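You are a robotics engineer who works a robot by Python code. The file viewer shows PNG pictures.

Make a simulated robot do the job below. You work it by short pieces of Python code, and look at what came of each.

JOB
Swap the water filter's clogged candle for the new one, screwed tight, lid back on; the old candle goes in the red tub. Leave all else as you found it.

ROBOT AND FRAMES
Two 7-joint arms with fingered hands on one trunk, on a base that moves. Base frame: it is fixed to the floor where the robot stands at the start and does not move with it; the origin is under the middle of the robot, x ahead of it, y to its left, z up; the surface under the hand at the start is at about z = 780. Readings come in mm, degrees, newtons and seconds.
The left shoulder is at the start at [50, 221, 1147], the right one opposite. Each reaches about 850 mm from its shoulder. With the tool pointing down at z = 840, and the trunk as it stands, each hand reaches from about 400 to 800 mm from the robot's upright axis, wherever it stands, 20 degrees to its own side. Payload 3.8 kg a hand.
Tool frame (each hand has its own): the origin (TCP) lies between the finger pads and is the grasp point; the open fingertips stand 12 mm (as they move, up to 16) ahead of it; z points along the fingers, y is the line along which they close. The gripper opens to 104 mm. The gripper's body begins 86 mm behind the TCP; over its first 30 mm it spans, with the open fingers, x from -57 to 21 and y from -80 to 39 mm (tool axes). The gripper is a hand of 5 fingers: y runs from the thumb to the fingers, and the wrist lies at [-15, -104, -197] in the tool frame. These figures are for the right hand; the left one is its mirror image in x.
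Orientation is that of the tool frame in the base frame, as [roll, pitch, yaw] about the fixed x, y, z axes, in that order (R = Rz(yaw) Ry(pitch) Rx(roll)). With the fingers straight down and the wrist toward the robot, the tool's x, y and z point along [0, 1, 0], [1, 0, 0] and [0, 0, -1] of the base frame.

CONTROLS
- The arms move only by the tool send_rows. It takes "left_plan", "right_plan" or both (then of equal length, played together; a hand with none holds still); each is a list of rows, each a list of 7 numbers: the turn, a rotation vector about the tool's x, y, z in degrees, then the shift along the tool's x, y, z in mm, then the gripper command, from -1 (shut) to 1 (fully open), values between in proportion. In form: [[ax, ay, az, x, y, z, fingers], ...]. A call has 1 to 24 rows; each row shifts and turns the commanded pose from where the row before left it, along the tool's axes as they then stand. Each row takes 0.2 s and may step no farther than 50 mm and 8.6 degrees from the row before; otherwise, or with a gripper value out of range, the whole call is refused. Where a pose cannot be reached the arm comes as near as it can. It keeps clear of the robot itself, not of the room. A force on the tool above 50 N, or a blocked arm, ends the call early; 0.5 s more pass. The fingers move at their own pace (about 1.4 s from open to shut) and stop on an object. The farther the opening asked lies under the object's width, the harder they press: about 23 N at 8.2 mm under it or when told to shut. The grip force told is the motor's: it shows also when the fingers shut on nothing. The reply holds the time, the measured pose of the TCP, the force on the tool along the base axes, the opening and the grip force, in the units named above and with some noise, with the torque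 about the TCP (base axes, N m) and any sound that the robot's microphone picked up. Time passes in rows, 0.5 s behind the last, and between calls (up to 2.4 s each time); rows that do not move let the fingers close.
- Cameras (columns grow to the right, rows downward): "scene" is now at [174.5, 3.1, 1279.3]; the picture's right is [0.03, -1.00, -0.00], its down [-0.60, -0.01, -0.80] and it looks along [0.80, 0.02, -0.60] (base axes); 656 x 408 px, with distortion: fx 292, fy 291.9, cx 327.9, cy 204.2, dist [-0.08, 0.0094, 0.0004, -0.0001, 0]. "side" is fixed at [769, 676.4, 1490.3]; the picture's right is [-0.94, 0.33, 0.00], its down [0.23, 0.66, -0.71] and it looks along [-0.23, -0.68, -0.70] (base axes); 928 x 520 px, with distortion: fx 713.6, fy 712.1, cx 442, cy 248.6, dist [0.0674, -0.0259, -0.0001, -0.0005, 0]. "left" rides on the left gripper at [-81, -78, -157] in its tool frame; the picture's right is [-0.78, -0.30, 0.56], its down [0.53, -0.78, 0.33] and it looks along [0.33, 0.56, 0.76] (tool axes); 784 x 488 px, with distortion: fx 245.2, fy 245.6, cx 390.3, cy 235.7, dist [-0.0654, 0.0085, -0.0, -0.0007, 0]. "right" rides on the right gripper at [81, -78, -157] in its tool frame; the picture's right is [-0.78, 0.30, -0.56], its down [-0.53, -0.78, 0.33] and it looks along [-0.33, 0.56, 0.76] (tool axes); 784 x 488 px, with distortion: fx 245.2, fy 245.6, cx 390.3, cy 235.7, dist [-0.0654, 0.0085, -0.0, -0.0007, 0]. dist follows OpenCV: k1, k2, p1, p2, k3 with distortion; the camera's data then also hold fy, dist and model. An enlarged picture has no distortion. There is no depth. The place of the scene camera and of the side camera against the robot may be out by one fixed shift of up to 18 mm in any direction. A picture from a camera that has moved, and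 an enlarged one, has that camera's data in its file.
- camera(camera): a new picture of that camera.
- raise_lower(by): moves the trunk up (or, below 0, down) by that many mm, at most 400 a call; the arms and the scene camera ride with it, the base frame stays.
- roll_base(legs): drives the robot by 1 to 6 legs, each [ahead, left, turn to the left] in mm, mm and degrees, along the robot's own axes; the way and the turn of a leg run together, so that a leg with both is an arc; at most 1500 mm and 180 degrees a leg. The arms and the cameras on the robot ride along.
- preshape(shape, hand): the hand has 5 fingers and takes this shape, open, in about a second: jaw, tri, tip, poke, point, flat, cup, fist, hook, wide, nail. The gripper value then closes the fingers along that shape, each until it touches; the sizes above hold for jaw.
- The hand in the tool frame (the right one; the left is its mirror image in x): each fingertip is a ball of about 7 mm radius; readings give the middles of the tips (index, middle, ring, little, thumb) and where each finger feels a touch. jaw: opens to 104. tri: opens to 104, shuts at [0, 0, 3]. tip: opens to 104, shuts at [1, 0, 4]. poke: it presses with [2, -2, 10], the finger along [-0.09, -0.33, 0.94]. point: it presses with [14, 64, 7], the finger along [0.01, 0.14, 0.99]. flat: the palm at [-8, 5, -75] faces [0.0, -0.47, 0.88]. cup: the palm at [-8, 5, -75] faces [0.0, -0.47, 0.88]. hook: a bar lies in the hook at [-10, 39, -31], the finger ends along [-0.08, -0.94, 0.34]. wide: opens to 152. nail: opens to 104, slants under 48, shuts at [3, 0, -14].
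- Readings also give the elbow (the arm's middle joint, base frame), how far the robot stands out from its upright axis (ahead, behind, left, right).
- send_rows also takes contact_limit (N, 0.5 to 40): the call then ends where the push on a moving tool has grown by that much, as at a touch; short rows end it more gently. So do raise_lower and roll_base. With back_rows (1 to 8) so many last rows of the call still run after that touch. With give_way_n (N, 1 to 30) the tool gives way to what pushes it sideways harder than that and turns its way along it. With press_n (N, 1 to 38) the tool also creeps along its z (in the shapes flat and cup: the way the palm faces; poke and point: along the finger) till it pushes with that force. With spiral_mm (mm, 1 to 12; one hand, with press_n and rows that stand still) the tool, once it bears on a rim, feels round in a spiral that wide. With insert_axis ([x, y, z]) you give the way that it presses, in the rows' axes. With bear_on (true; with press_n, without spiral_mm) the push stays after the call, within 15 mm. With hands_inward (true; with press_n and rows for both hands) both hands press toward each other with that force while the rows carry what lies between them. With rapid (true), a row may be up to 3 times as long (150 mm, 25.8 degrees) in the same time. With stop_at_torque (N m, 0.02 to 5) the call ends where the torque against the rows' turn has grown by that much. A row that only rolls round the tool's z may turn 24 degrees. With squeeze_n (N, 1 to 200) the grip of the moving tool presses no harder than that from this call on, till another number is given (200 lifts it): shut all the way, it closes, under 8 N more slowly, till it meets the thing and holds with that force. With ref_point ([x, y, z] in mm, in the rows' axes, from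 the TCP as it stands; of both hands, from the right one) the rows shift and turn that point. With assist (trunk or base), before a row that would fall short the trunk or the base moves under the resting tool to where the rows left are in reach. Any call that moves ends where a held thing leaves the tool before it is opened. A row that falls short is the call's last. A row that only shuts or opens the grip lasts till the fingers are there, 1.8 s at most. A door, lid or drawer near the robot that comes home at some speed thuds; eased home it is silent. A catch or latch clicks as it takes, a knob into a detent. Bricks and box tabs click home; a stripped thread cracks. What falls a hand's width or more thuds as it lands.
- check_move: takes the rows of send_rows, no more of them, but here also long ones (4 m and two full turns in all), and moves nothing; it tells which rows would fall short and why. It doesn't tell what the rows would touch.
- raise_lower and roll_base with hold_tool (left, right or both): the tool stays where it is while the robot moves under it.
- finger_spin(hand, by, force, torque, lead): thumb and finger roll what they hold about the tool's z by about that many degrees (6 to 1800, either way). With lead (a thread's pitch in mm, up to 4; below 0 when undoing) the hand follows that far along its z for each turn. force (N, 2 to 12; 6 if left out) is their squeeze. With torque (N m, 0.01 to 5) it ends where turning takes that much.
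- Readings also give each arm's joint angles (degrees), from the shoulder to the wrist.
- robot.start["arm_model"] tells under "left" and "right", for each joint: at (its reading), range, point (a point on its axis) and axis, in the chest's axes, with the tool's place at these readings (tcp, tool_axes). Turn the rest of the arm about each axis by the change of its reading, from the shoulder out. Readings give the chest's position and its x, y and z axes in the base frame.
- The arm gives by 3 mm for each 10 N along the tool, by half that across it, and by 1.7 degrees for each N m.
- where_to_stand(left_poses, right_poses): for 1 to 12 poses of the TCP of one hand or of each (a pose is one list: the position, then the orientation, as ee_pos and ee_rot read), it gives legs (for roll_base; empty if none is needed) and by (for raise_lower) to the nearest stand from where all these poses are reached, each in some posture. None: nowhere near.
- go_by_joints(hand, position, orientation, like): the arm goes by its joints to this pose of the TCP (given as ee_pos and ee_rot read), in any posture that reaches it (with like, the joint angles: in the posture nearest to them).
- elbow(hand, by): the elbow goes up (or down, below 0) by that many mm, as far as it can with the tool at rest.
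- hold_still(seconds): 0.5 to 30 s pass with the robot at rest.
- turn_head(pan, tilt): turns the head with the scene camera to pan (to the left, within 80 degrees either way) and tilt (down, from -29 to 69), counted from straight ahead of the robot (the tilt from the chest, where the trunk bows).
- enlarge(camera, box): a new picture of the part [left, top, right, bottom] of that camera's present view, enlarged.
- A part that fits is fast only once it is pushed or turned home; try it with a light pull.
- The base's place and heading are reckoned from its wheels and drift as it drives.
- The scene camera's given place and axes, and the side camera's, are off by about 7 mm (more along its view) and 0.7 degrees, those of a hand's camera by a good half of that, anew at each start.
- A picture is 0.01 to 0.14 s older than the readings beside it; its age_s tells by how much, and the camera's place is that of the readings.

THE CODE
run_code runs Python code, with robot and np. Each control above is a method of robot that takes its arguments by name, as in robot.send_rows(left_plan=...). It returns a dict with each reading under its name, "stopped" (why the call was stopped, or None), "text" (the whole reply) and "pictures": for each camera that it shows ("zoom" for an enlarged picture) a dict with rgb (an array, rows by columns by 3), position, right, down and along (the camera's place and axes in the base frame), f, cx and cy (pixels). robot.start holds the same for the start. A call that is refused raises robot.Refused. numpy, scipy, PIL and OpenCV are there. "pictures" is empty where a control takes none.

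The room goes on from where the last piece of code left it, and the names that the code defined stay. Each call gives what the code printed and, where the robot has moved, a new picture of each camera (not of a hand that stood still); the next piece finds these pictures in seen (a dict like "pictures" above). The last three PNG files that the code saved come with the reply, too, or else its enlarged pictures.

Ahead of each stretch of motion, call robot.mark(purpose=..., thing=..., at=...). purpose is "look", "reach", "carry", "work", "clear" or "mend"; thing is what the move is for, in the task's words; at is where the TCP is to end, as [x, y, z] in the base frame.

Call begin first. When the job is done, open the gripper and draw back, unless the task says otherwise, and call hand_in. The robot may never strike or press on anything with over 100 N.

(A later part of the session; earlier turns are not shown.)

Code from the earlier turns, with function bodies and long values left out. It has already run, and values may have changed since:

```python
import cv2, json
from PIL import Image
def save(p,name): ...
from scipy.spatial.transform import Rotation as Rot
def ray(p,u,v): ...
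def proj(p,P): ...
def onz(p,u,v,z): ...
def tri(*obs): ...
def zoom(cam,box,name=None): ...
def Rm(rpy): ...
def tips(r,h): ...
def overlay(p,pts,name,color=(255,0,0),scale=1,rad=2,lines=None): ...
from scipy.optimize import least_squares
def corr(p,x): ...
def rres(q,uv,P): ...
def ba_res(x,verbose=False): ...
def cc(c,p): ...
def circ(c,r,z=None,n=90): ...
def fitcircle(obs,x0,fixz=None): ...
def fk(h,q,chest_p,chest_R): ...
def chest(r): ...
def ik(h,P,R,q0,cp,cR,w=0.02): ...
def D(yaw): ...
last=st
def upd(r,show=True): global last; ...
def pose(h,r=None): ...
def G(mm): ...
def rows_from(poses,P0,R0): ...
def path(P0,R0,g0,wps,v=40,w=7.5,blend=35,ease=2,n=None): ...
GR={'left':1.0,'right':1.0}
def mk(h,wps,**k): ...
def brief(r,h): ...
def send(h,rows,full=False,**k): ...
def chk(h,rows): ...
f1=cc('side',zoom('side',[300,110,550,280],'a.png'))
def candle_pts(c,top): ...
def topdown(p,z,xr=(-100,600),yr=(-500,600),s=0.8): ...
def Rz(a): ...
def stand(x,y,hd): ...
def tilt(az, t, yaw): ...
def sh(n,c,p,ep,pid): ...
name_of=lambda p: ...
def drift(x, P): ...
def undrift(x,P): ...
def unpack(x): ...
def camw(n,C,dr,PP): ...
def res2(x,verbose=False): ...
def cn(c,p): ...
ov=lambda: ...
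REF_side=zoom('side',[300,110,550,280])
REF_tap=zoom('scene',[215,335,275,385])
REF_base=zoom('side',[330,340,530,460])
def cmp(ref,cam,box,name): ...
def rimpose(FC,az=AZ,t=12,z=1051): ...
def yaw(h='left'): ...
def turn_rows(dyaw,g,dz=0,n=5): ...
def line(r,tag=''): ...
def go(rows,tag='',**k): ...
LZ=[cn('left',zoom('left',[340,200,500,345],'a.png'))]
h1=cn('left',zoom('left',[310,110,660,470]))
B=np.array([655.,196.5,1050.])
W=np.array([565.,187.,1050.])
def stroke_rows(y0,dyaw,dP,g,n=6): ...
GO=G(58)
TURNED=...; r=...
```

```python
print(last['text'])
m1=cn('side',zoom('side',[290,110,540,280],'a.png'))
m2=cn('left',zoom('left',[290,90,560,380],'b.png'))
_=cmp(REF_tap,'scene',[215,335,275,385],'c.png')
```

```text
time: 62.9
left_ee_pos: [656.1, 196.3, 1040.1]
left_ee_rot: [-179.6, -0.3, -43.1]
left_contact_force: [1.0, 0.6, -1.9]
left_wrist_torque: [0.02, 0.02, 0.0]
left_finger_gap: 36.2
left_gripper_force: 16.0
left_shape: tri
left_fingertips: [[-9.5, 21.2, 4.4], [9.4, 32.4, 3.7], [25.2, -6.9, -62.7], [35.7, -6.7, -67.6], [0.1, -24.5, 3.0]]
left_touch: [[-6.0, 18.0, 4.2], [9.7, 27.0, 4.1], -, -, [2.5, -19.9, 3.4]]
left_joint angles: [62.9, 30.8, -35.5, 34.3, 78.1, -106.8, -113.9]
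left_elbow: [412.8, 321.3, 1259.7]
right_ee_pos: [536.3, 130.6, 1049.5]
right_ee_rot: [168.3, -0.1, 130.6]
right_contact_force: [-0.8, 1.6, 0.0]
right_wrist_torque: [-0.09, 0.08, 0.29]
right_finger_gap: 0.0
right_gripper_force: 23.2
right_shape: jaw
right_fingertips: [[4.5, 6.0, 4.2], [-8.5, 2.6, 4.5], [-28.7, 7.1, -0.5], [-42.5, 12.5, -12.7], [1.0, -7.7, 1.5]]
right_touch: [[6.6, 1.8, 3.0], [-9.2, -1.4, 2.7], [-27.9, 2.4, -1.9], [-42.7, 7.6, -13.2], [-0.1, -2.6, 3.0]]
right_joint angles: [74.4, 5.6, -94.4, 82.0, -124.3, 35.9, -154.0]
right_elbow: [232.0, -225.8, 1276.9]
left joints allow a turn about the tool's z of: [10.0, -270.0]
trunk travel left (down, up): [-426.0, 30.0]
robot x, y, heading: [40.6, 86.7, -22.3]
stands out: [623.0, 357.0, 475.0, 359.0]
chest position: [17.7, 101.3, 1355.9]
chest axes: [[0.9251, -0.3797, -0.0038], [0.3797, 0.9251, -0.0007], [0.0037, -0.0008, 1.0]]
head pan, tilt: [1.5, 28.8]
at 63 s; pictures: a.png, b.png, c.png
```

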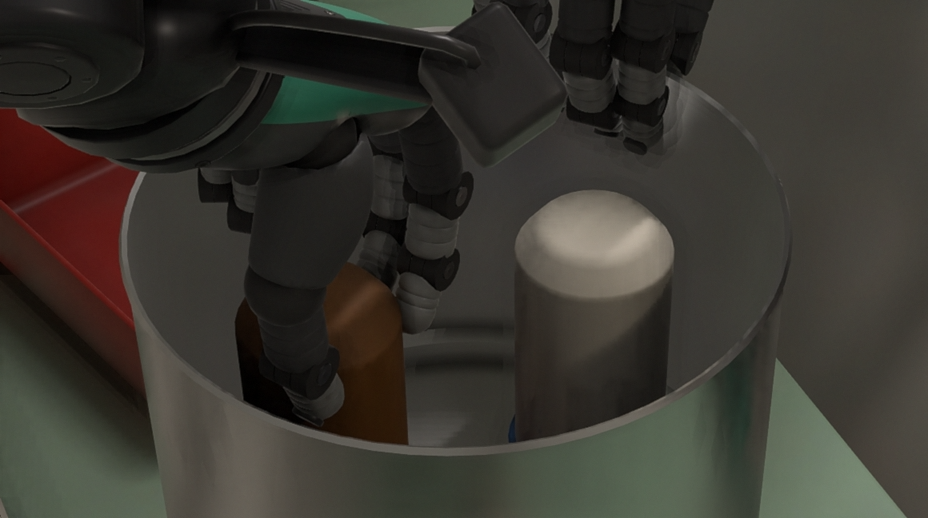

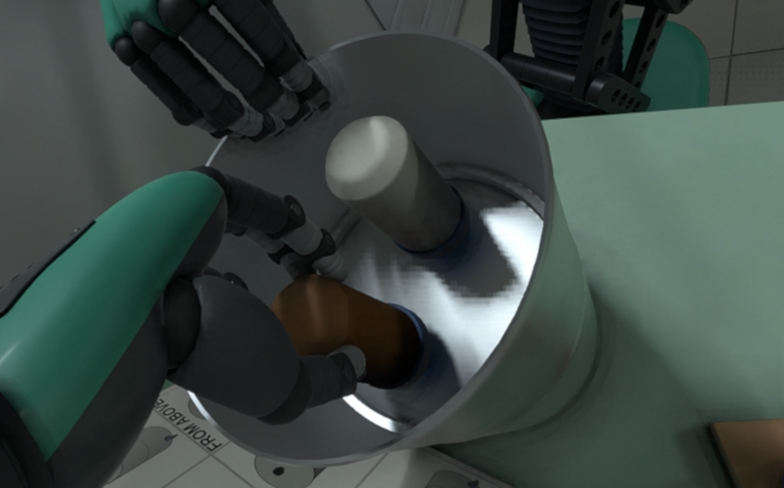

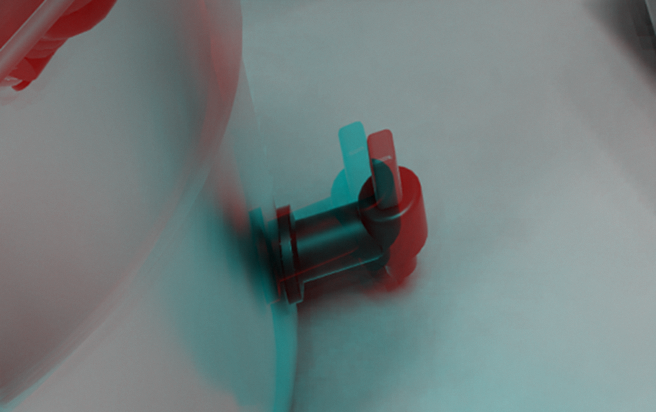

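```python
def hull2d(p,pts):
    return cv2.convexHull(proj(p,pts).astype(np.float32))[:,0,:]
def sdist(H,Q):
    A=H;Bb=np.roll(H,-1,0);E=Bb-A;n=np.c_[E[:,1],-E[:,0]];L=np.linalg.norm(n,axis=1);ok=L>1e-6;n=n[ok]/L[ok,None];A=A[ok]
    n*=np.sign(((A-H.mean(0))*n).sum(1))[:,None]
    return (Q@n.T-(A*n).sum(1)).max(1)
def body(c,ax=None):
    P=np.r_[circ([0,0,0],9,1.3,24),circ([0,0,0],18,-.3,48),circ([0,0,0],25,-7.5,72),circ([0,0,0],25,-93.5,72)]
    if ax is not None: P=P@Rot.from_rotvec(np.radians([ax[0],ax[1],0])).as_matrix().T
    return P+c
def brown_edge(p):
    im=cv2.GaussianBlur(p['rgb'],(0,0),1.2).astype(float); m=((im[...,0]-im[...,2])/(im.sum(2)+25)>0.085)&(im[...,1]>0.42*im[...,0])
    m=cv2.morphologyEx(m.astype(np.uint8),cv2.MORPH_OPEN,np.ones((5,5),np.uint8))
    return m
def fit_candle(p,m,c0,name=None):
    n,lab,stt,_=cv2.connectedComponentsWithStats(m); u,v=proj(p,np.array(c0)-[0,0,30])[0]
    H0=hull2d(p,body(np.array(c0))); mm=np.zeros_like(m); cv2.fillConvexPoly(mm,H0.astype(np.int32),1)
    k=np.bincount(lab[(mm>0)&(lab>0)]).argmax()
    Q=max(cv2.findContours((lab==k).astype(np.uint8),cv2.RETR_EXTERNAL,cv2.CHAIN_APPROX_NONE)[0],key=len)[::2,0,:].astype(float)
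    def res(x):
        d=sdist(hull2d(p,body(x)),Q); return np.where(d>0,d,-1.5*np.sqrt(np.log1p((d/1.5)**2)))
    s=least_squares(res,np.array(c0,float),diff_step=1e-4,loss='soft_l1',f_scale=3)
    if name:
        im=np.clip(p['rgb']*1.7,0,255).astype(np.uint8).copy(); cv2.polylines(im,[hull2d(p,body(s.x)).round().astype(np.int32)],True,(255,0,0),1)
        for a in Q: im[int(a[1]),int(a[0])]=(0,255,0)
        Image.fromarray(im).save(name)
    return s.x
def intool(P,h='left'):
    P0,R0=pose(h); return R0.T@(np.array(P)-P0)
z=LZ[-1]; Bn=fit_candle(z,brown_edge(z),[665,188,1051],'a.png'); print(Bn,intool(Bn))
for i,z in enumerate(LZ[:3]): print(fit_candle(z,brown_edge(z),[655,196,1051],'b.png'))
print('rim',fitcircle([(m1,[(120,240),(792,235),(470,456),(240,405),(720,372),(700,88)])],[618,185,100,1067],fixz=1067))
print('rim0',fitcircle([(cn('side',REF_side),[(125,250),(798,243),(470,470),(250,421),(720,390),(700,97)])],[618,185,100,1067],fixz=1067))
print('white',onz(m1,594,228,1050),onz(cn('side',REF_side),598,237,1050))
```

```text
[ 659.2  177.3 1040.1] [15.2 11.8 -0. ]
[ 658.3  195.8 1045.5]
[ 658.5  197.9 1046.4]
[ 660.6  195.4 1046.1]
rim (array([ 617.6,  185. ,  101.7, 1067. ]), array([ 0.1, -0.8,  0.7, -0.7,  0.2,  0.4]))
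rim0 (array([ 609.5,  193.7,  101.3, 1067. ]), array([-0.1, -0.6,  0.7, -0.3, -0.1,  0.5]))
white [ 573.  184. 1050.] [ 564.4  191.6 1050. ]
at 63 s; pictures: a.png, b.png
```

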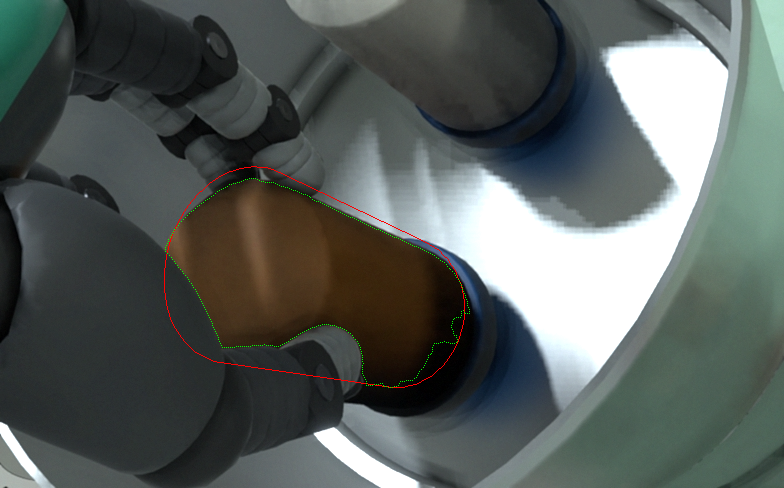

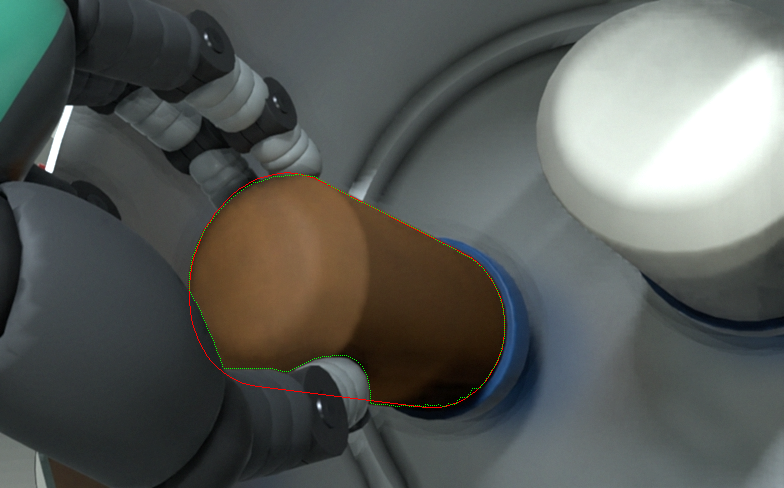

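```python
robot.mark(purpose="mend",thing="water filter's upper chamber",at=last['right_ee_pos'])
r=upd(robot.send_rows(right_plan=[[0,0,0,0,0,0,-1]],squeeze_n=8),False); brief(r,'right'); print(r['right_touch'])
robot.mark(purpose="mend",thing="clogged candle",at=[662.5,187.8,1040])
r=go([[0,0,0,0,0,0,GO],[0,0,0,5.3,1,0,GO],[0,0,0,5.2,0.9,0,GO]],'recentre')
m1=cn('side',zoom('side',[290,110,540,280],'a.png'))
z=cn('left',zoom('left',[340,200,500,345])); P0,R0=pose('left')
overlay(z,np.r_[candle_pts(P0,1050),tips(last,'left')],'b.png',rad=1)
```

```text
right t 63.6 stop None pos [536.2, 130.7, 1049.9] rot [168.2, 0.1, 130.5] F [-1.2, 1.6, -0.7] T [-0.03, 0.02, 0.09] gap 0.0 grip 9.3 q [74.4, 5.6, -94.3, 82.1, -124.7, 36.1, -153.6]
[[6.3, 1.3, 3.2], [-12.0, -0.9, 2.9], [-27.3, 1.9, -1.8], [-43.7, 8.1, -12.8], [-0.7, -3.7, 4.7]]
recentre t 66.1 None pos [663.4, 188.8, 1040.8] rot [-179.6, -0.3, -43.0] F [0.2, 0.2, 0.4] None T [0.0, -0.04, -0.02] gap 58.0 touch None | R F [0.7, 2.1, 0.2] T [-0.01, 0.01, 0.08] []
at 66 s; pictures: scene, left, side, a.png, b.png
```

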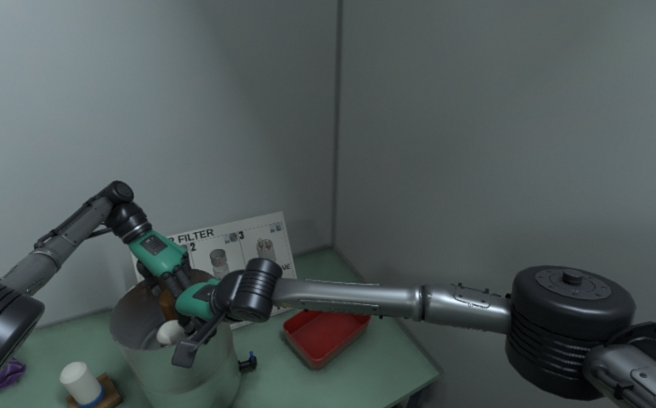

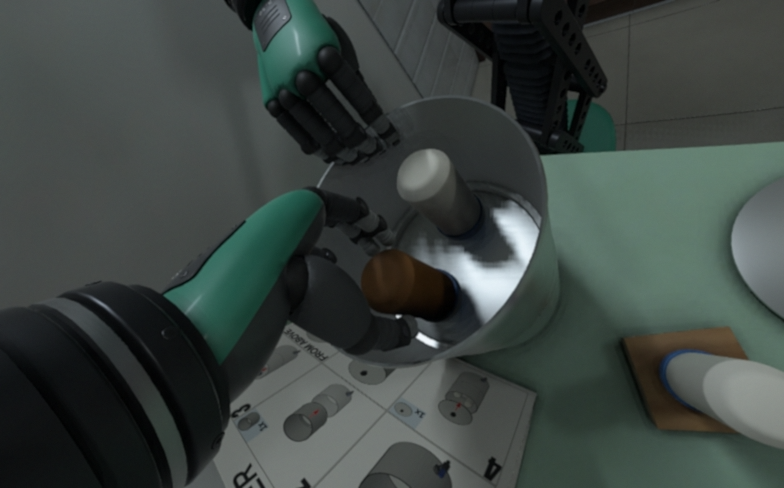

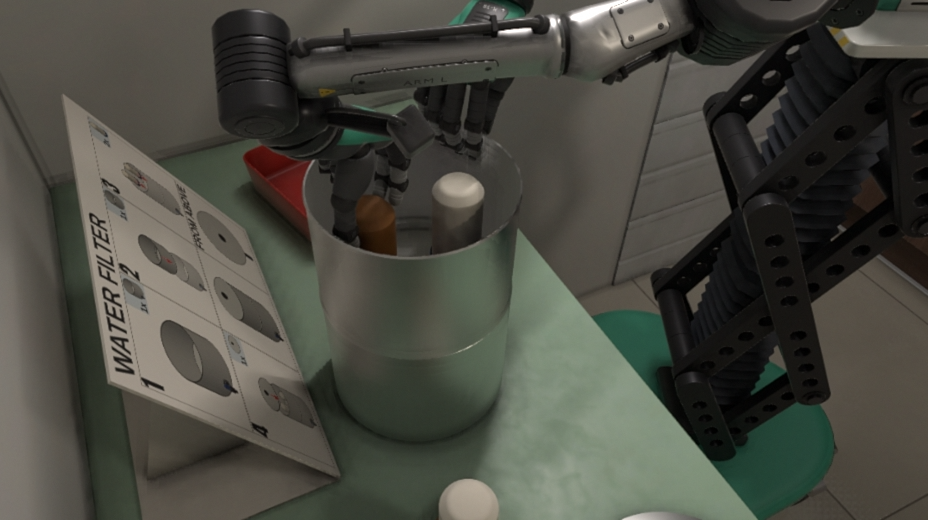

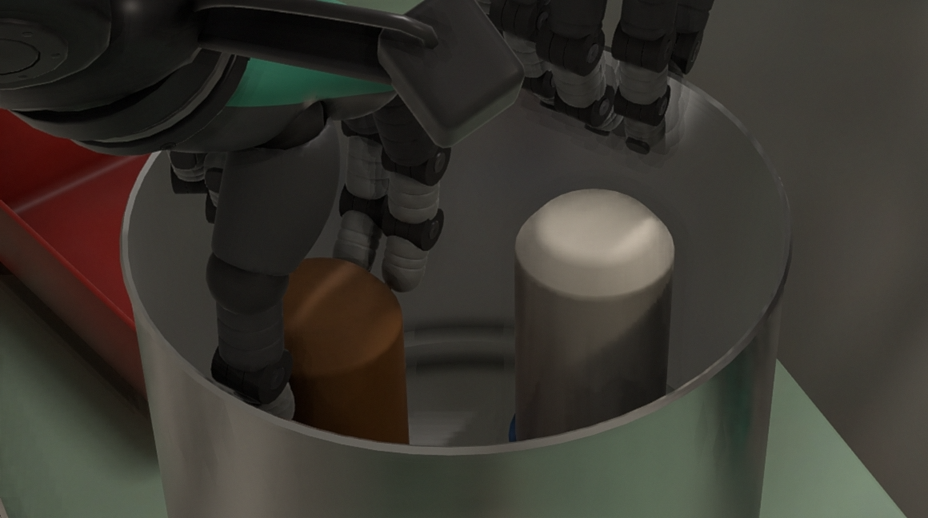

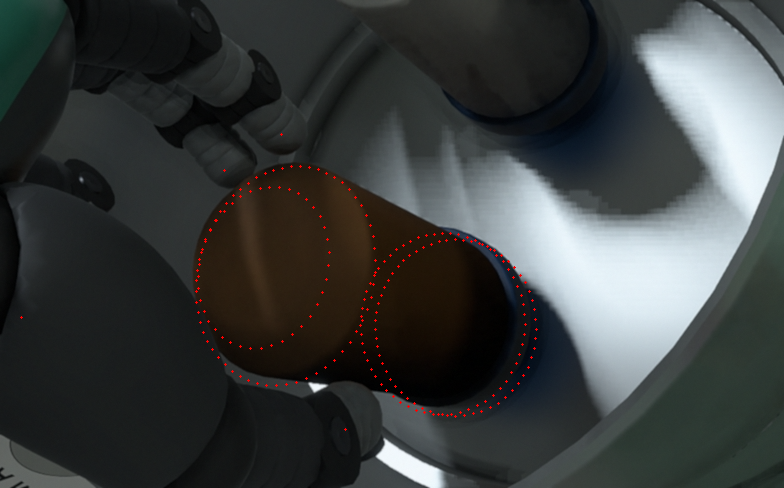

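```python
robot.mark(purpose="work",thing="clogged candle",at=[662.8,188.3,1040])
r=go([[0,0,0,0,0.6,0.5,-1],[0,0,0,0,0,0,-1]],'close',squeeze_n=16)
if abs(r['left_finger_gap']-42)<4:
    r=go(stroke_rows(-43,58,[0,0,0.3],-1,n=7),'turn',stop_at_torque=0.4); TURNED+=58
    r=go([[0,0,0,0,0,-1.5,-1]]*4,'pull',contact_limit=3.5)
m2=cn('side',zoom('side',[290,110,540,280],'a.png'))
z=cn('left',zoom('left',[340,200,500,345],'b.png'))
```

```text
close t 67.8 None pos [661.7, 189.8, 1042.7] rot [-179.6, -0.3, -43.1] F [-2.1, -0.6, -0.4] None T [-0.01, 0.0, 0.02] gap 42.3 touch [[-7.0, 24.3, 4.3], [7.8, 26.0, 4.3], None, None, [0.0, -23.5, 2.6]] | R F [-0.3, 2.2, -0.6] T [-0.08, -0.02, 0.09] []
turn t 69.6 None pos [659.9, 186.3, 1041.0] rot [179.9, -0.1, 14.6] F [-3.8, -5.3, -0.1] None T [-0.02, 0.05, -0.08] gap 41.7 touch [[-7.0, 24.4, 3.3], [8.2, 26.1, 4.2], None, None, [-0.9, -23.0, 2.9]] | R F [3.1, 3.7, -0.2] T [-0.03, 0.03, 0.19] []
pull t 70.9 stopped in row 4 (left hand): the force on the tool changed by as much as was asked; the commanded pose now lies on the row's line, as far along as the tool got pos [660.9, 187.0, 1041.4] rot [-180.0, -0.1, 14.7] F [-2.6, -2.0, 0.8] None T [-0.01, 0.01, 0.05] gap 41.6 touch [[-7.1, 24.0, 3.2], [8.9, 25.6, 3.9], None, None, [0.1, -23.9, 3.4]] | R F [2.2, 1.4, -0.7] T [-0.07, -0.02, 0.09] []
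at 71 s; pictures: scene, left, side, a.png, b.png
```

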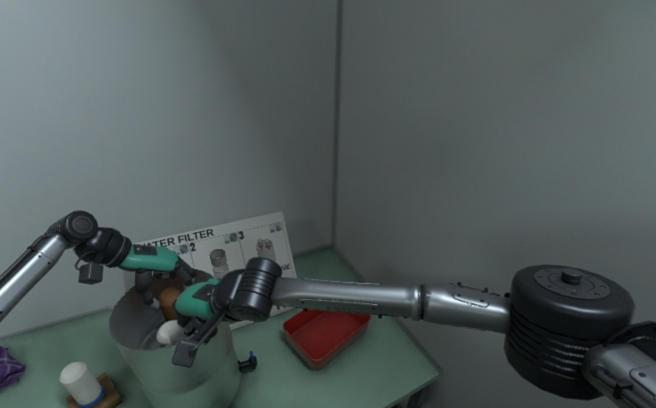

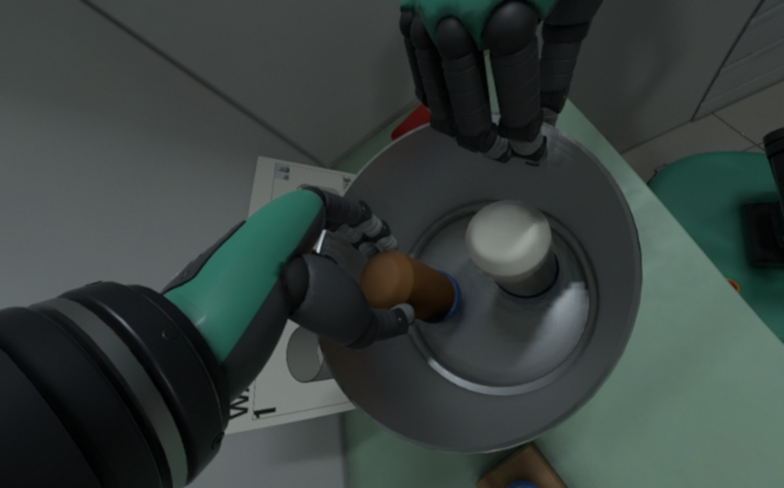

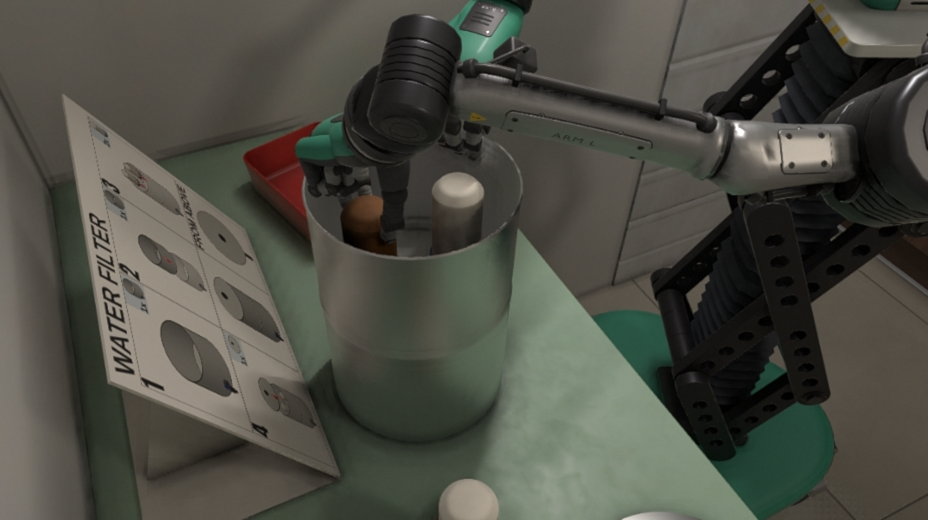

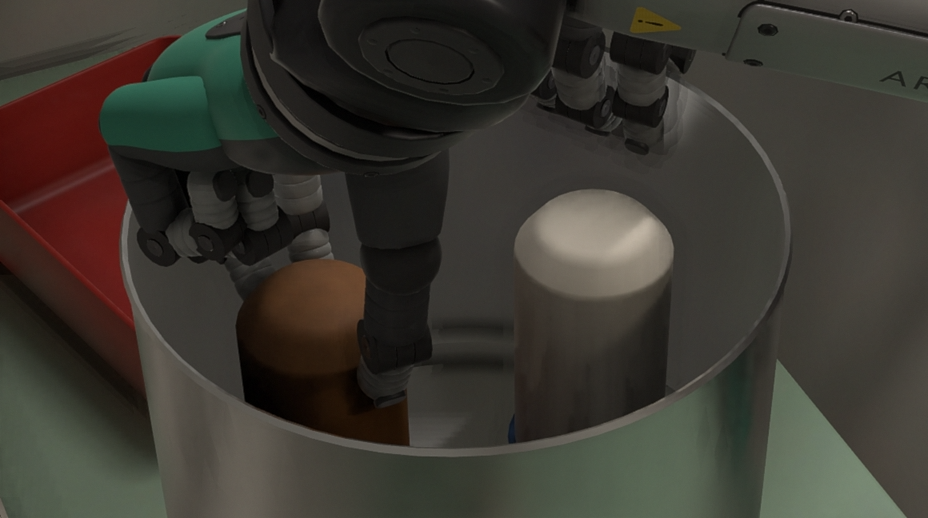

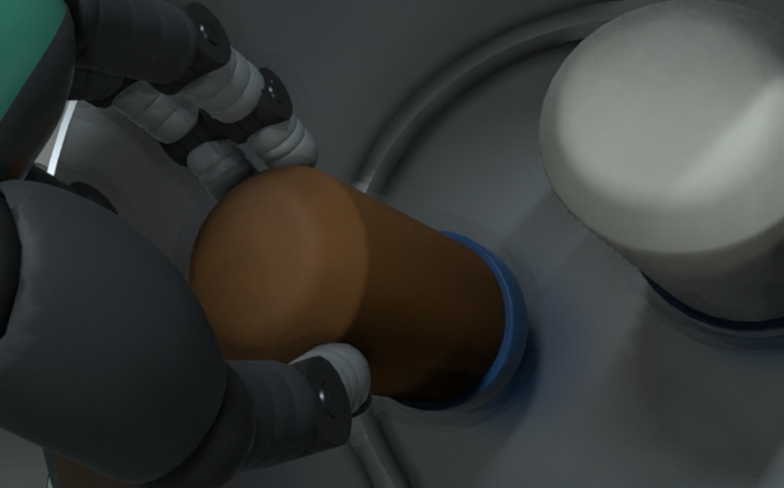

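```python
from scipy.ndimage import map_coordinates
def edgefit(p,model,x0,sel=None,w=6,it=3,name=None):
    """model(x)->(3D outline points in order); snap to strongest edges along normals and refit"""
    im=cv2.GaussianBlur(p['rgb'].astype(np.float32),(0,0),1.0); x=np.array(x0,float)
    for _ in range(it):
        U=proj(p,model(x)); Tn=np.gradient(U,axis=0); N=np.c_[Tn[:,1],-Tn[:,0]]; N/=np.linalg.norm(N,axis=1)[:,None]
        s=np.arange(-w,w+.01,.25); pts=U[:,None,:]+s[None,:,None]*N[:,None,:]
        prof=np.stack([map_coordinates(im[...,c],[pts[...,1],pts[...,0]],order=1,mode='nearest') for c in range(3)],-1)
        gr=np.linalg.norm(np.gradient(prof,axis=1),axis=2); k=gr.argmax(1); E=U+s[k][:,None]*N; ok=gr.max(1)>0.35
        if sel is not None: ok&=sel(U)
        x=least_squares(lambda y:(((proj(p,model(y))-E)*N).sum(1))[ok],x,loss='cauchy',f_scale=.7).x
    if name:
        o=np.clip(p['rgb']*1.6,0,255).astype(np.uint8).copy()
        for a in E[ok]: cv2.circle(o,(int(round(a[0])),int(round(a[1]))),1,(0,255,0),-1)
        Image.fromarray(o).save(name)
    return x
def arc(c,r,z,a0,a1,n=80):
    a=np.radians(np.linspace(a0,a1,n)); return np.c_[c[0]+r*np.cos(a),c[1]+r*np.sin(a),np.full(n,z)]
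np.set_printoptions(precision=2,suppress=True)
F1=dict(f1); 
R0s=cn('side',REF_side)
for nm,p,fc,wc,bc in[('before',R0s,[609.5,193.7],[564.4,191.6],[654.6,197.5]),('now',m2,[617.6,185],[573,184],[662.2,187.5])]:
    c=edgefit(p,lambda x:arc(x,101.2,1067,-25,200),fc,w=3)
    wv=edgefit(p,lambda x:arc(x,25,1042.5,-30,170),wc,w=5)
    wt=edgefit(p,lambda x:arc(x,19,1050,215,290),wc,w=5)
    bt=edgefit(p,lambda x:arc(x,25,1042.5,215,290),bc,w=5,name='a.png')
    print(nm,'rim',c,'white',wv,'wt',wt,'brown far edge',bt,'2c-w',2*c-wv)
z=zoom('left',[425,265,480,330]); Image.fromarray(np.clip(z['rgb']*2.5,0,255).astype(np.uint8)).save('b.png')
z=zoom('left',[490,250,570,310]); Image.fromarray(np.clip(z['rgb']*2.5,0,255).astype(np.uint8)).save('c.png')
np.set_printoptions(precision=1,suppress=True)
```

```text
before rim [610.29 194.55] white [564.42 191.73] wt [564.34 191.29] brown far edge [657.32 194.64] 2c-w [656.16 197.37]
now rim [618.39 185.96] white [572.69 183.49] wt [572.7  183.06] brown far edge [664.32 184.72] 2c-w [664.09 188.43]
at 71 s; pictures: a.png, b.png, c.png
```

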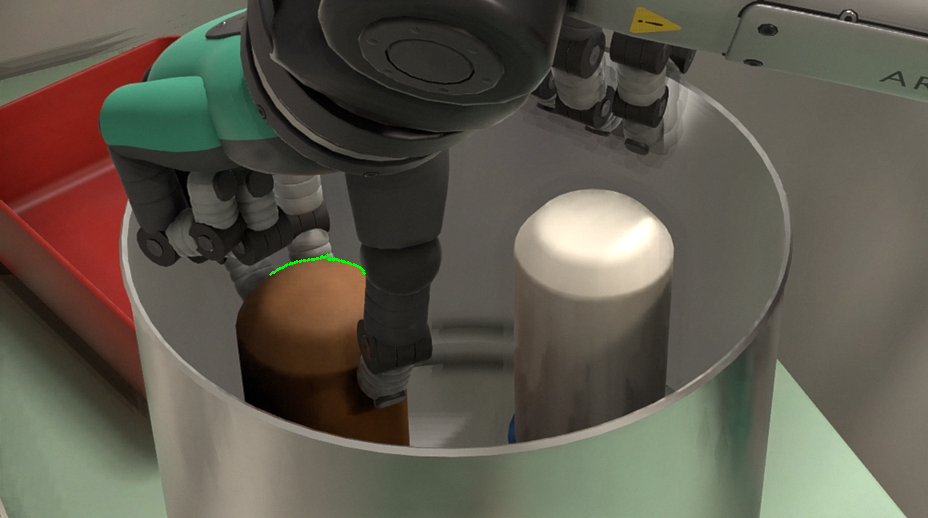

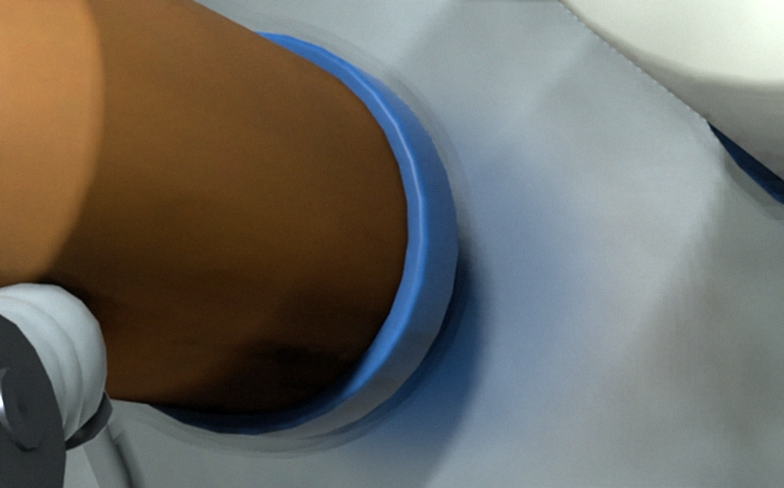

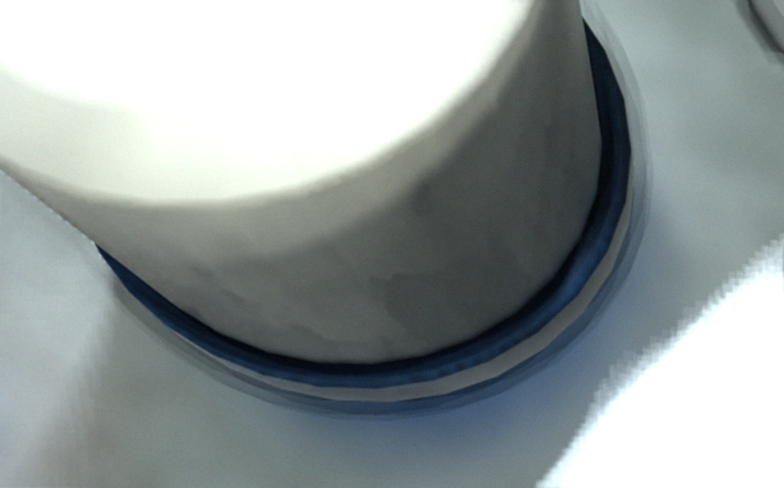

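```python
STATE=dict(fc=np.array([618.39,185.96]),w=np.array([572.69,183.49]))
def watch(name=None):
    p=cn('side',zoom('side',[290,110,540,280]))
    c=edgefit(p,lambda x:arc(x,101.2,1067,-25,200),STATE['fc'],w=3,it=4)
    wv=edgefit(p,lambda x:arc(x,25,1042.5,-30,170),STATE['w'],w=5,it=4)
    STATE.update(fc=c,w=wv); b=2*c-wv
    im=cv2.GaussianBlur(p['rgb'],(0,0),1.0).astype(float); m=(im[...,0]-im[...,2])/(im.sum(2)+25)
    u,v=proj(p,[b[0]-6,b[1]-26.5,1042.5])[0]; u=int(round(u)); col=m[int(v)-45:int(v)+25,u-12:u+13].mean(1)
    thr=0.5*(col[-8:].mean()+np.median(col[:12])); i=np.where(col<thr)[0].max(); ve=int(v)-45+i+(thr-col[i])/(col[i+1]-col[i])
    rise=(v-ve)/2.45
    if name: save(p,name)
    print('   chamber',np.round(c,1),'white',np.round(wv,1),'socket',np.round(b,1),'rise',round(rise,2)); return rise
rise=watch()
first=True
for k in range(2):
    r=go([[0,0,0,0,0,0,GO]]+stroke_rows(15,-58,[0.5,1.5,-1.5 if first else -2.8],GO,n=5)+[[0,0,0,0,0,0,-1]],'regrip'); first=False
    tc=r.get('left_touch')
    if r['stopped'] or abs(r['left_finger_gap']-42)>4 or abs(tc[0][1]-tc[1][1])>4.5: break
    r=go(stroke_rows(-43,58,[-1.0,-2.0,3.0],-1,n=7),'turn',stop_at_torque=0.4); TURNED+=58
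    new=watch('ab'[k]+'.png')
    if r['stopped'] or new-rise>1.2: break
    rise=new
print(TURNED)
```

```text
chamber [618.4 185.9] white [572.7 183.5] socket [664.1 188.4] rise 1.3
regrip t 74.8 None pos [661.5, 189.8, 1039.8] rot [-179.7, 0.1, -42.9] F [-2.1, -1.2, 0.2] None T [-0.02, 0.0, -0.01] gap 42.6 touch [[-7.4, 24.3, 4.4], [8.1, 25.8, 4.2], None, None, [-0.1, -22.4, 2.4]] | R F [1.0, 0.7, 0.2] T [-0.04, 0.06, 0.1] []
turn t 76.7 None pos [660.6, 187.8, 1041.1] rot [-179.9, -0.3, 14.9] F [-2.4, -1.2, -6.3] None T [0.02, 0.0, -0.03] gap 41.7 touch [[-8.3, 25.0, 3.7], [8.1, 26.4, 3.9], None, None, [0.1, -23.3, 2.4]] | R F [3.2, 1.8, 0.4] T [-0.02, 0.02, 0.16] []
   chamber [618.7 186.1] white [573.1 184.1] socket [664.4 188. ] rise 1.47
regrip t 81.4 None pos [661.8, 190.3, 1040.8] rot [-179.5, -0.1, -43.2] F [-1.6, -0.8, 0.5] None T [-0.01, -0.02, 0.01] gap 45.1 touch [[-6.5, 23.3, 4.3], [7.9, 25.5, 3.7], None, None, [0.9, -24.8, 3.0]] | R F [0.2, 1.8, 0.6] T [-0.02, 0.03, 0.07] []
turn t 83.3 None pos [660.9, 187.2, 1042.3] rot [-179.7, -0.2, 14.5] F [0.0, 0.2, -6.2] None T [-0.02, 0.02, -0.04] gap 41.1 touch [[-6.7, 22.7, 4.2], [7.2, 25.8, 4.1], None, None, [1.6, -24.6, 2.8]] | R F [1.0, 2.0, 0.5] T [-0.04, 0.02, 0.1] []
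   chamber [618.5 186.9] white [572.8 184.4] socket [664.2 189.3] rise 1.92
409
at 83 s; pictures: scene, side, a.png, b.png
```

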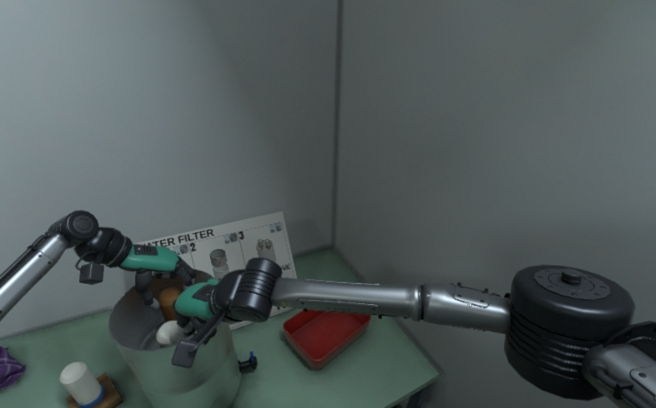

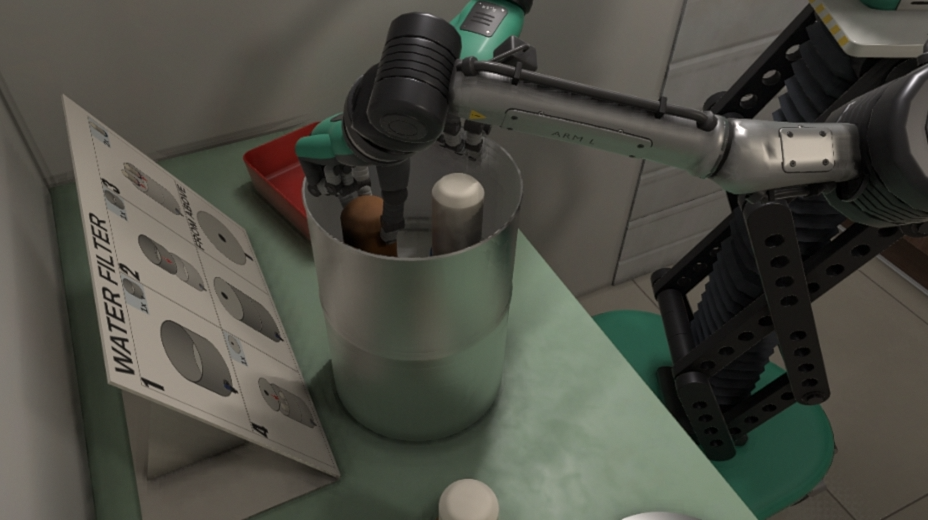

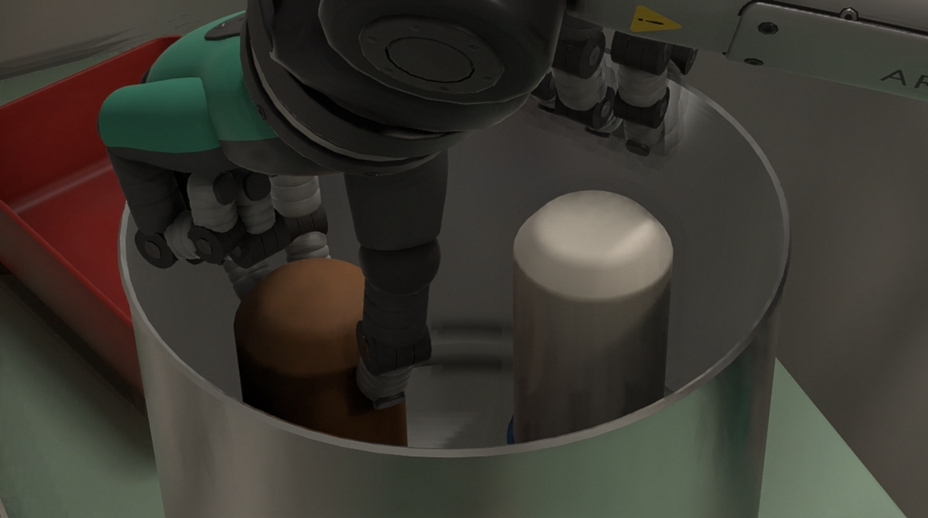

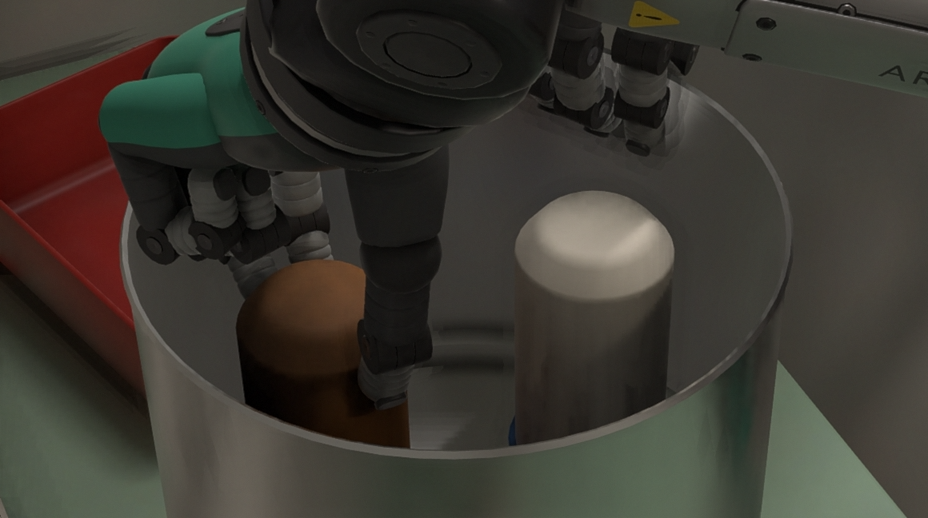

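```python
rise=1.92; up=3.0
for k in range(6):
    r=go([[0,0,0,0,0,0,GO]]+stroke_rows(15,-58,[1.0,2.0,-(up-0.2)],GO,n=5)+[[0,0,0,0,0,0,-1]],'regrip')
    tc=r.get('left_touch')
    if r['stopped'] or abs(r['left_finger_gap']-42)>4.5 or abs(tc[0][1]-tc[1][1])>4.5: print('grip odd'); break
    up=2.6
    r=go(stroke_rows(-43,58,[-1.0,-2.0,up],-1,n=7),'turn',stop_at_torque=0.4); TURNED+=58
    new=watch('a.png')
    if r['stopped'] or new-rise>1.2 or r['left_contact_force'][2]>-3: print('free?'); break
    rise=new
print(TURNED)
z=cn('left',zoom('left',[340,200,500,345],'b.png'))
```

```text
regrip t 87.7 None pos [662.6, 190.2, 1041.1] rot [-179.6, 0.0, -43.1] F [-0.5, -0.3, 0.3] None T [0.0, 0.0, 0.0] gap 44.3 touch [[-6.1, 22.9, 3.6], [6.9, 25.1, 3.6], None, None, [0.6, -25.7, 3.1]] | R F [0.9, -0.4, -0.5] T [0.02, 0.03, 0.07] []
turn t 89.5 None pos [660.2, 187.3, 1041.8] rot [-179.8, -0.2, 14.9] F [1.6, 0.7, -4.1] None T [-0.06, -0.01, -0.05] gap 40.8 touch [[-7.5, 23.0, 3.7], [8.3, 24.9, 3.2], None, None, [-0.4, -25.0, 3.6]] | R F [-0.4, 0.1, -0.2] T [-0.03, 0.03, 0.08] []
   chamber [618.1 186.8] white [572.3 184.2] socket [663.9 189.4] rise 2.26
regrip t 93.4 None pos [661.9, 190.1, 1041.4] rot [-179.7, -0.1, -43.2] F [-0.5, -0.6, 0.2] None T [0.02, 0.01, -0.01] gap 44.9 touch [[-6.8, 23.4, 3.5], [7.8, 25.0, 4.4], None, None, [-0.4, -24.8, 3.4]] | R F [1.8, 1.1, 0.6] T [-0.07, 0.03, 0.13] []
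turn t 95.2 None pos [661.6, 188.0, 1040.6] rot [-179.9, -0.1, 14.7] F [-0.2, -1.2, -6.2] None T [0.03, 0.01, -0.06] gap 41.0 touch [[-8.1, 22.7, 4.3], [6.7, 24.9, 4.2], None, None, [-0.2, -25.2, 3.1]] | R F [-0.7, 1.3, -0.1] T [-0.03, 0.04, 0.11] []
   chamber [617.1 187.4] white [571.7 184.3] socket [662.5 190.4] rise 2.37
regrip t 99.5 None pos [659.7, 189.1, 1041.8] rot [-179.7, -0.1, -43.3] F [-0.9, -0.6, 0.0] None T [0.0, -0.02, 0.0] gap 45.5 touch [[-6.9, 22.4, 5.1], [7.4, 22.6, 4.0], None, None, [0.2, -27.6, 3.1]] | R F [1.8, 2.5, -1.2] T [-0.07, 0.02, 0.17] []
turn t 101.4 None pos [659.7, 189.0, 1041.8] rot [179.9, -0.2, 14.5] F [2.3, -0.6, -3.0] None T [0.0, 0.0, -0.03] gap 41.1 touch [[-8.0, 21.9, 4.4], [6.6, 23.1, 3.7], None, None, [1.2, -27.1, 3.1]] | R F [-1.1, 1.5, -0.1] T [-0.06, 0.06, 0.17] []
   chamber [616.5 188.4] white [571.  184.9] socket [662.  191.9] rise 2.54
regrip t 105.8 None pos [660.3, 191.0, 1041.7] rot [-179.8, 0.1, -43.2] F [-0.1, 0.5, -0.3] None T [-0.01, 0.05, 0.01] gap 44.0 touch [[-6.9, 23.0, 3.2], [7.6, 22.5, 4.3], None, None, [0.3, -25.8, 3.0]] | R F [0.3, 0.8, -0.2] T [-0.06, 0.03, 0.14] []
turn t 107.7 None pos [658.5, 188.5, 1042.6] rot [-179.9, -0.1, 14.6] F [1.2, 0.0, -4.2] None T [-0.02, 0.03, -0.06] gap 41.6 touch [[-7.8, 22.8, 4.3], [9.7, 24.8, 3.9], None, None, [2.1, -26.6, 3.3]] | R F [-2.2, 0.7, -0.2] T [-0.05, 0.04, 0.12] []
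   chamber [617.  187.3] white [571.5 184.3] socket [662.4 190.4] rise 2.84
regrip t 112.4 None pos [660.9, 189.4, 1039.9] rot [-179.4, -0.1, -43.2] F [-0.2, -0.7, -0.3] None T [0.03, 0.0, 0.01] gap 42.4 touch [[-6.7, 22.6, 3.9], [8.4, 23.9, 3.6], None, None, [0.7, -25.7, 3.5]] | R F [1.5, 2.1, 1.2] T [-0.07, 0.03, 0.2] []
turn t 114.3 None pos [660.5, 188.4, 1044.2] rot [180.0, -0.5, 14.8] F [1.0, -0.4, -3.9] None T [0.01, 0.0, -0.07] gap 41.1 touch [[-8.9, 22.2, 3.5], [7.6, 24.3, 3.9], None, None, [2.4, -25.9, 2.4]] | R F [-1.2, 0.2, 2.2] T [-0.06, 0.06, 0.13] []
   chamber [616.8 186.2] white [571.5 183.4] socket [662.2 189. ] rise 2.91
regrip t 118.2 None pos [662.2, 191.1, 1042.0] rot [-179.7, 0.0, -43.3] F [0.1, -0.4, -0.9] None T [-0.01, 0.03, 0.01] gap 44.6 touch [[-7.4, 24.0, 5.0], [8.2, 24.4, 4.3], None, None, [1.1, -24.6, 3.4]] | R F [0.8, 0.9, 1.1] T [-0.07, 0.02, 0.12] []
turn t 120.1 None pos [661.1, 187.1, 1042.4] rot [-179.9, -0.2, 14.6] F [-0.3, -1.3, -4.8] None T [0.0, -0.02, -0.06] gap 41.5 touch [[-7.2, 22.6, 3.3], [7.6, 25.1, 4.4], None, None, [0.8, -25.2, 2.9]] | R F [1.3, 0.4, 2.0] T [-0.07, 0.01, 0.1] []
   chamber [617.9 186.5] white [572.1 183.6] socket [663.7 189.4] rise 3.68
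757
at 120 s; pictures: scene, side, a.png, b.png
```

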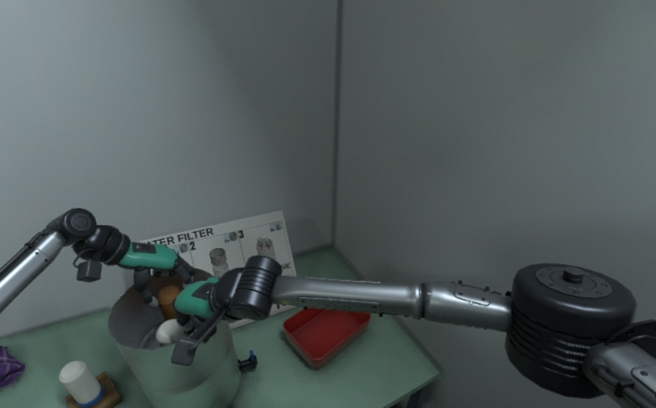

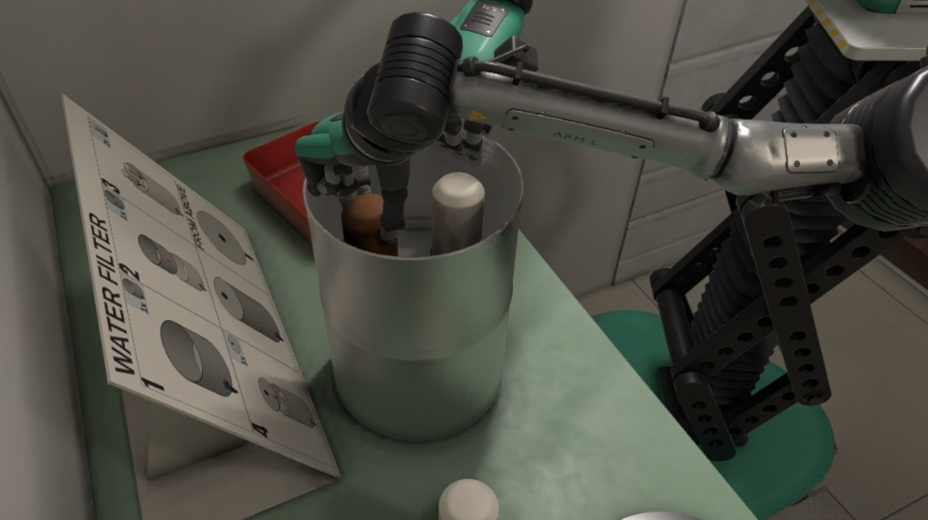

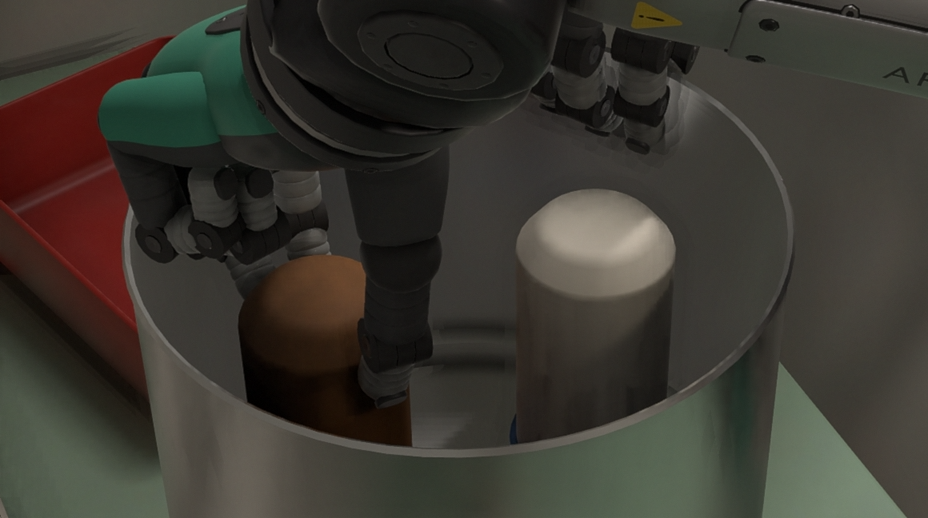

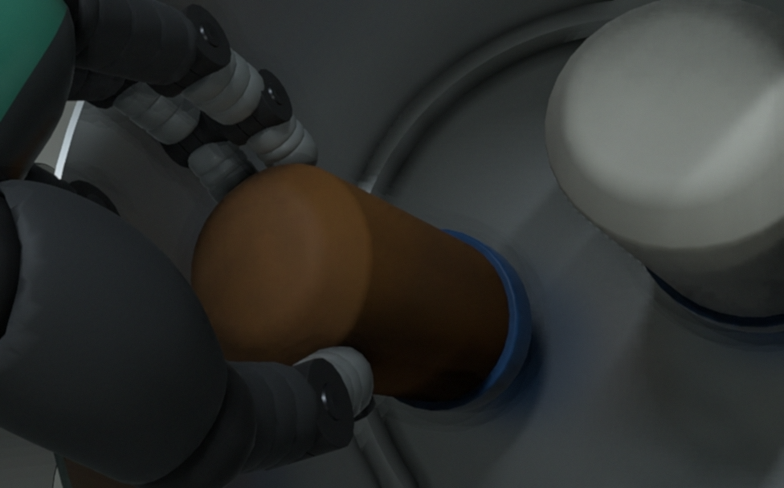

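```python
rise=3.4; y_end=15
for k in range(7):
    rows=[[0,0,0,0,0,0,GO]]+stroke_rows(y_end,-45-y_end,[1.0,2.0,-(up-0.3)],GO,n=5)+[[0,0,0,0,0,0,-1]]
    y_end=17
    rows+=stroke_rows(-45,62,[-1.0,-2.0,up],-1,n=7)
    r=go(rows,'stroke'); TURNED+=62
    tc=r.get('left_touch'); new=watch('a.png')
    if r['stopped'] or abs(r['left_finger_gap']-42)>4.5 or abs(tc[0][1]-tc[1][1])>4.5: print('grip odd'); break
    if new-rise>1.3 or r['left_contact_force'][2]>-2.6: print('free?'); break
    rise=new
print(TURNED)
z=cn('left',zoom('left',[340,200,500,345],'b.png'))
```

```text
stroke t 126.0 None pos [661.0, 187.3, 1042.4] rot [-179.8, 0.0, 16.5] F [-1.2, -0.7, -5.6] None T [-0.01, 0.01, -0.05] gap 41.4 touch [[-7.9, 22.4, 3.2], [7.2, 25.2, 4.1], None, None, [-0.2, -25.4, 2.4]] | R F [1.3, 2.3, 1.5] T [-0.05, -0.01, 0.14] []
   chamber [617.5 187.3] white [572.  183.9] socket [663.1 190.6] rise 3.83
stroke t 131.6 None pos [659.4, 188.0, 1043.8] rot [-179.8, -0.3, 16.7] F [0.1, -0.2, -3.5] None T [0.03, 0.01, -0.03] gap 41.1 touch [[-6.8, 22.6, 4.1], [8.7, 23.0, 4.0], None, None, [1.2, -26.6, 3.2]] | R F [-0.3, 0.3, 0.6] T [-0.03, 0.1, 0.17] []
   chamber [616.9 187.4] white [571.3 183.8] socket [662.5 190.9] rise 4.12
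stroke t 136.8 None pos [659.3, 188.1, 1043.5] rot [-179.9, -0.1, 16.5] F [0.9, -1.3, -4.0] None T [-0.02, -0.03, -0.01] gap 41.2 touch [[-6.6, 22.9, 3.2], [8.0, 24.4, 4.1], None, None, [2.0, -25.4, 3.2]] | R F [-1.2, 1.8, 0.4] T [-0.04, 0.01, 0.17] []
   chamber [616.8 187.5] white [571.3 183.8] socket [662.3 191.1] rise 4.32
stroke t 142.8 None pos [660.9, 188.5, 1044.8] rot [-179.9, -0.1, 16.5] F [4.1, 0.5, -3.1] None T [0.03, 0.0, -0.05] gap 40.5 touch [[-7.8, 23.5, 4.5], [7.6, 24.7, 3.9], None, None, [0.2, -25.8, 2.8]] | R F [-2.4, -0.4, 0.6] T [-0.04, 0.04, 0.18] []
   chamber [616.4 187.1] white [570.9 183.5] socket [661.9 190.7] rise 4.65
stroke t 148.2 None pos [661.0, 188.6, 1044.7] rot [-179.9, -0.3, 16.6] F [3.8, 0.1, -4.3] None T [-0.01, 0.01, -0.07] gap 41.6 touch [[-7.7, 22.8, 4.1], [7.4, 24.6, 4.6], None, None, [0.6, -25.1, 2.1]] | R F [-2.1, -0.1, 1.6] T [-0.02, 0.02, 0.14] []
   chamber [616.4 187.2] white [570.9 183.6] socket [661.9 190.9] rise 5.01
stroke t 153.5 None pos [660.4, 189.0, 1046.4] rot [-179.8, -0.2, 16.8] F [3.1, -0.4, -3.7] None T [-0.05, -0.03, -0.02] gap 41.3 touch [[-6.8, 23.0, 3.7], [8.7, 23.9, 4.4], None, None, [1.1, -25.9, 3.3]] | R F [-2.0, 1.1, 0.6] T [-0.04, 0.03, 0.15] []
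   chamber [616.3 187.4] white [570.9 183.6] socket [661.8 191.1] rise 5.36
stroke t 158.8 None pos [660.5, 189.6, 1047.3] rot [179.9, -0.4, 16.5] F [0.6, -0.3, -0.9] None T [0.01, 0.01, 0.01] gap 42.2 touch [[-7.7, 21.6, 4.4], [8.0, 24.4, 3.7], None, None, [-0.4, -25.8, 2.9]] | R F [-0.7, -0.3, -0.9] T [-0.05, 0.03, 0.16] []
   chamber [616.8 187.1] white [571.3 183.5] socket [662.3 190.7] rise 6.81
free?
1191
at 159 s; pictures: scene, left, side, a.png, b.png
```

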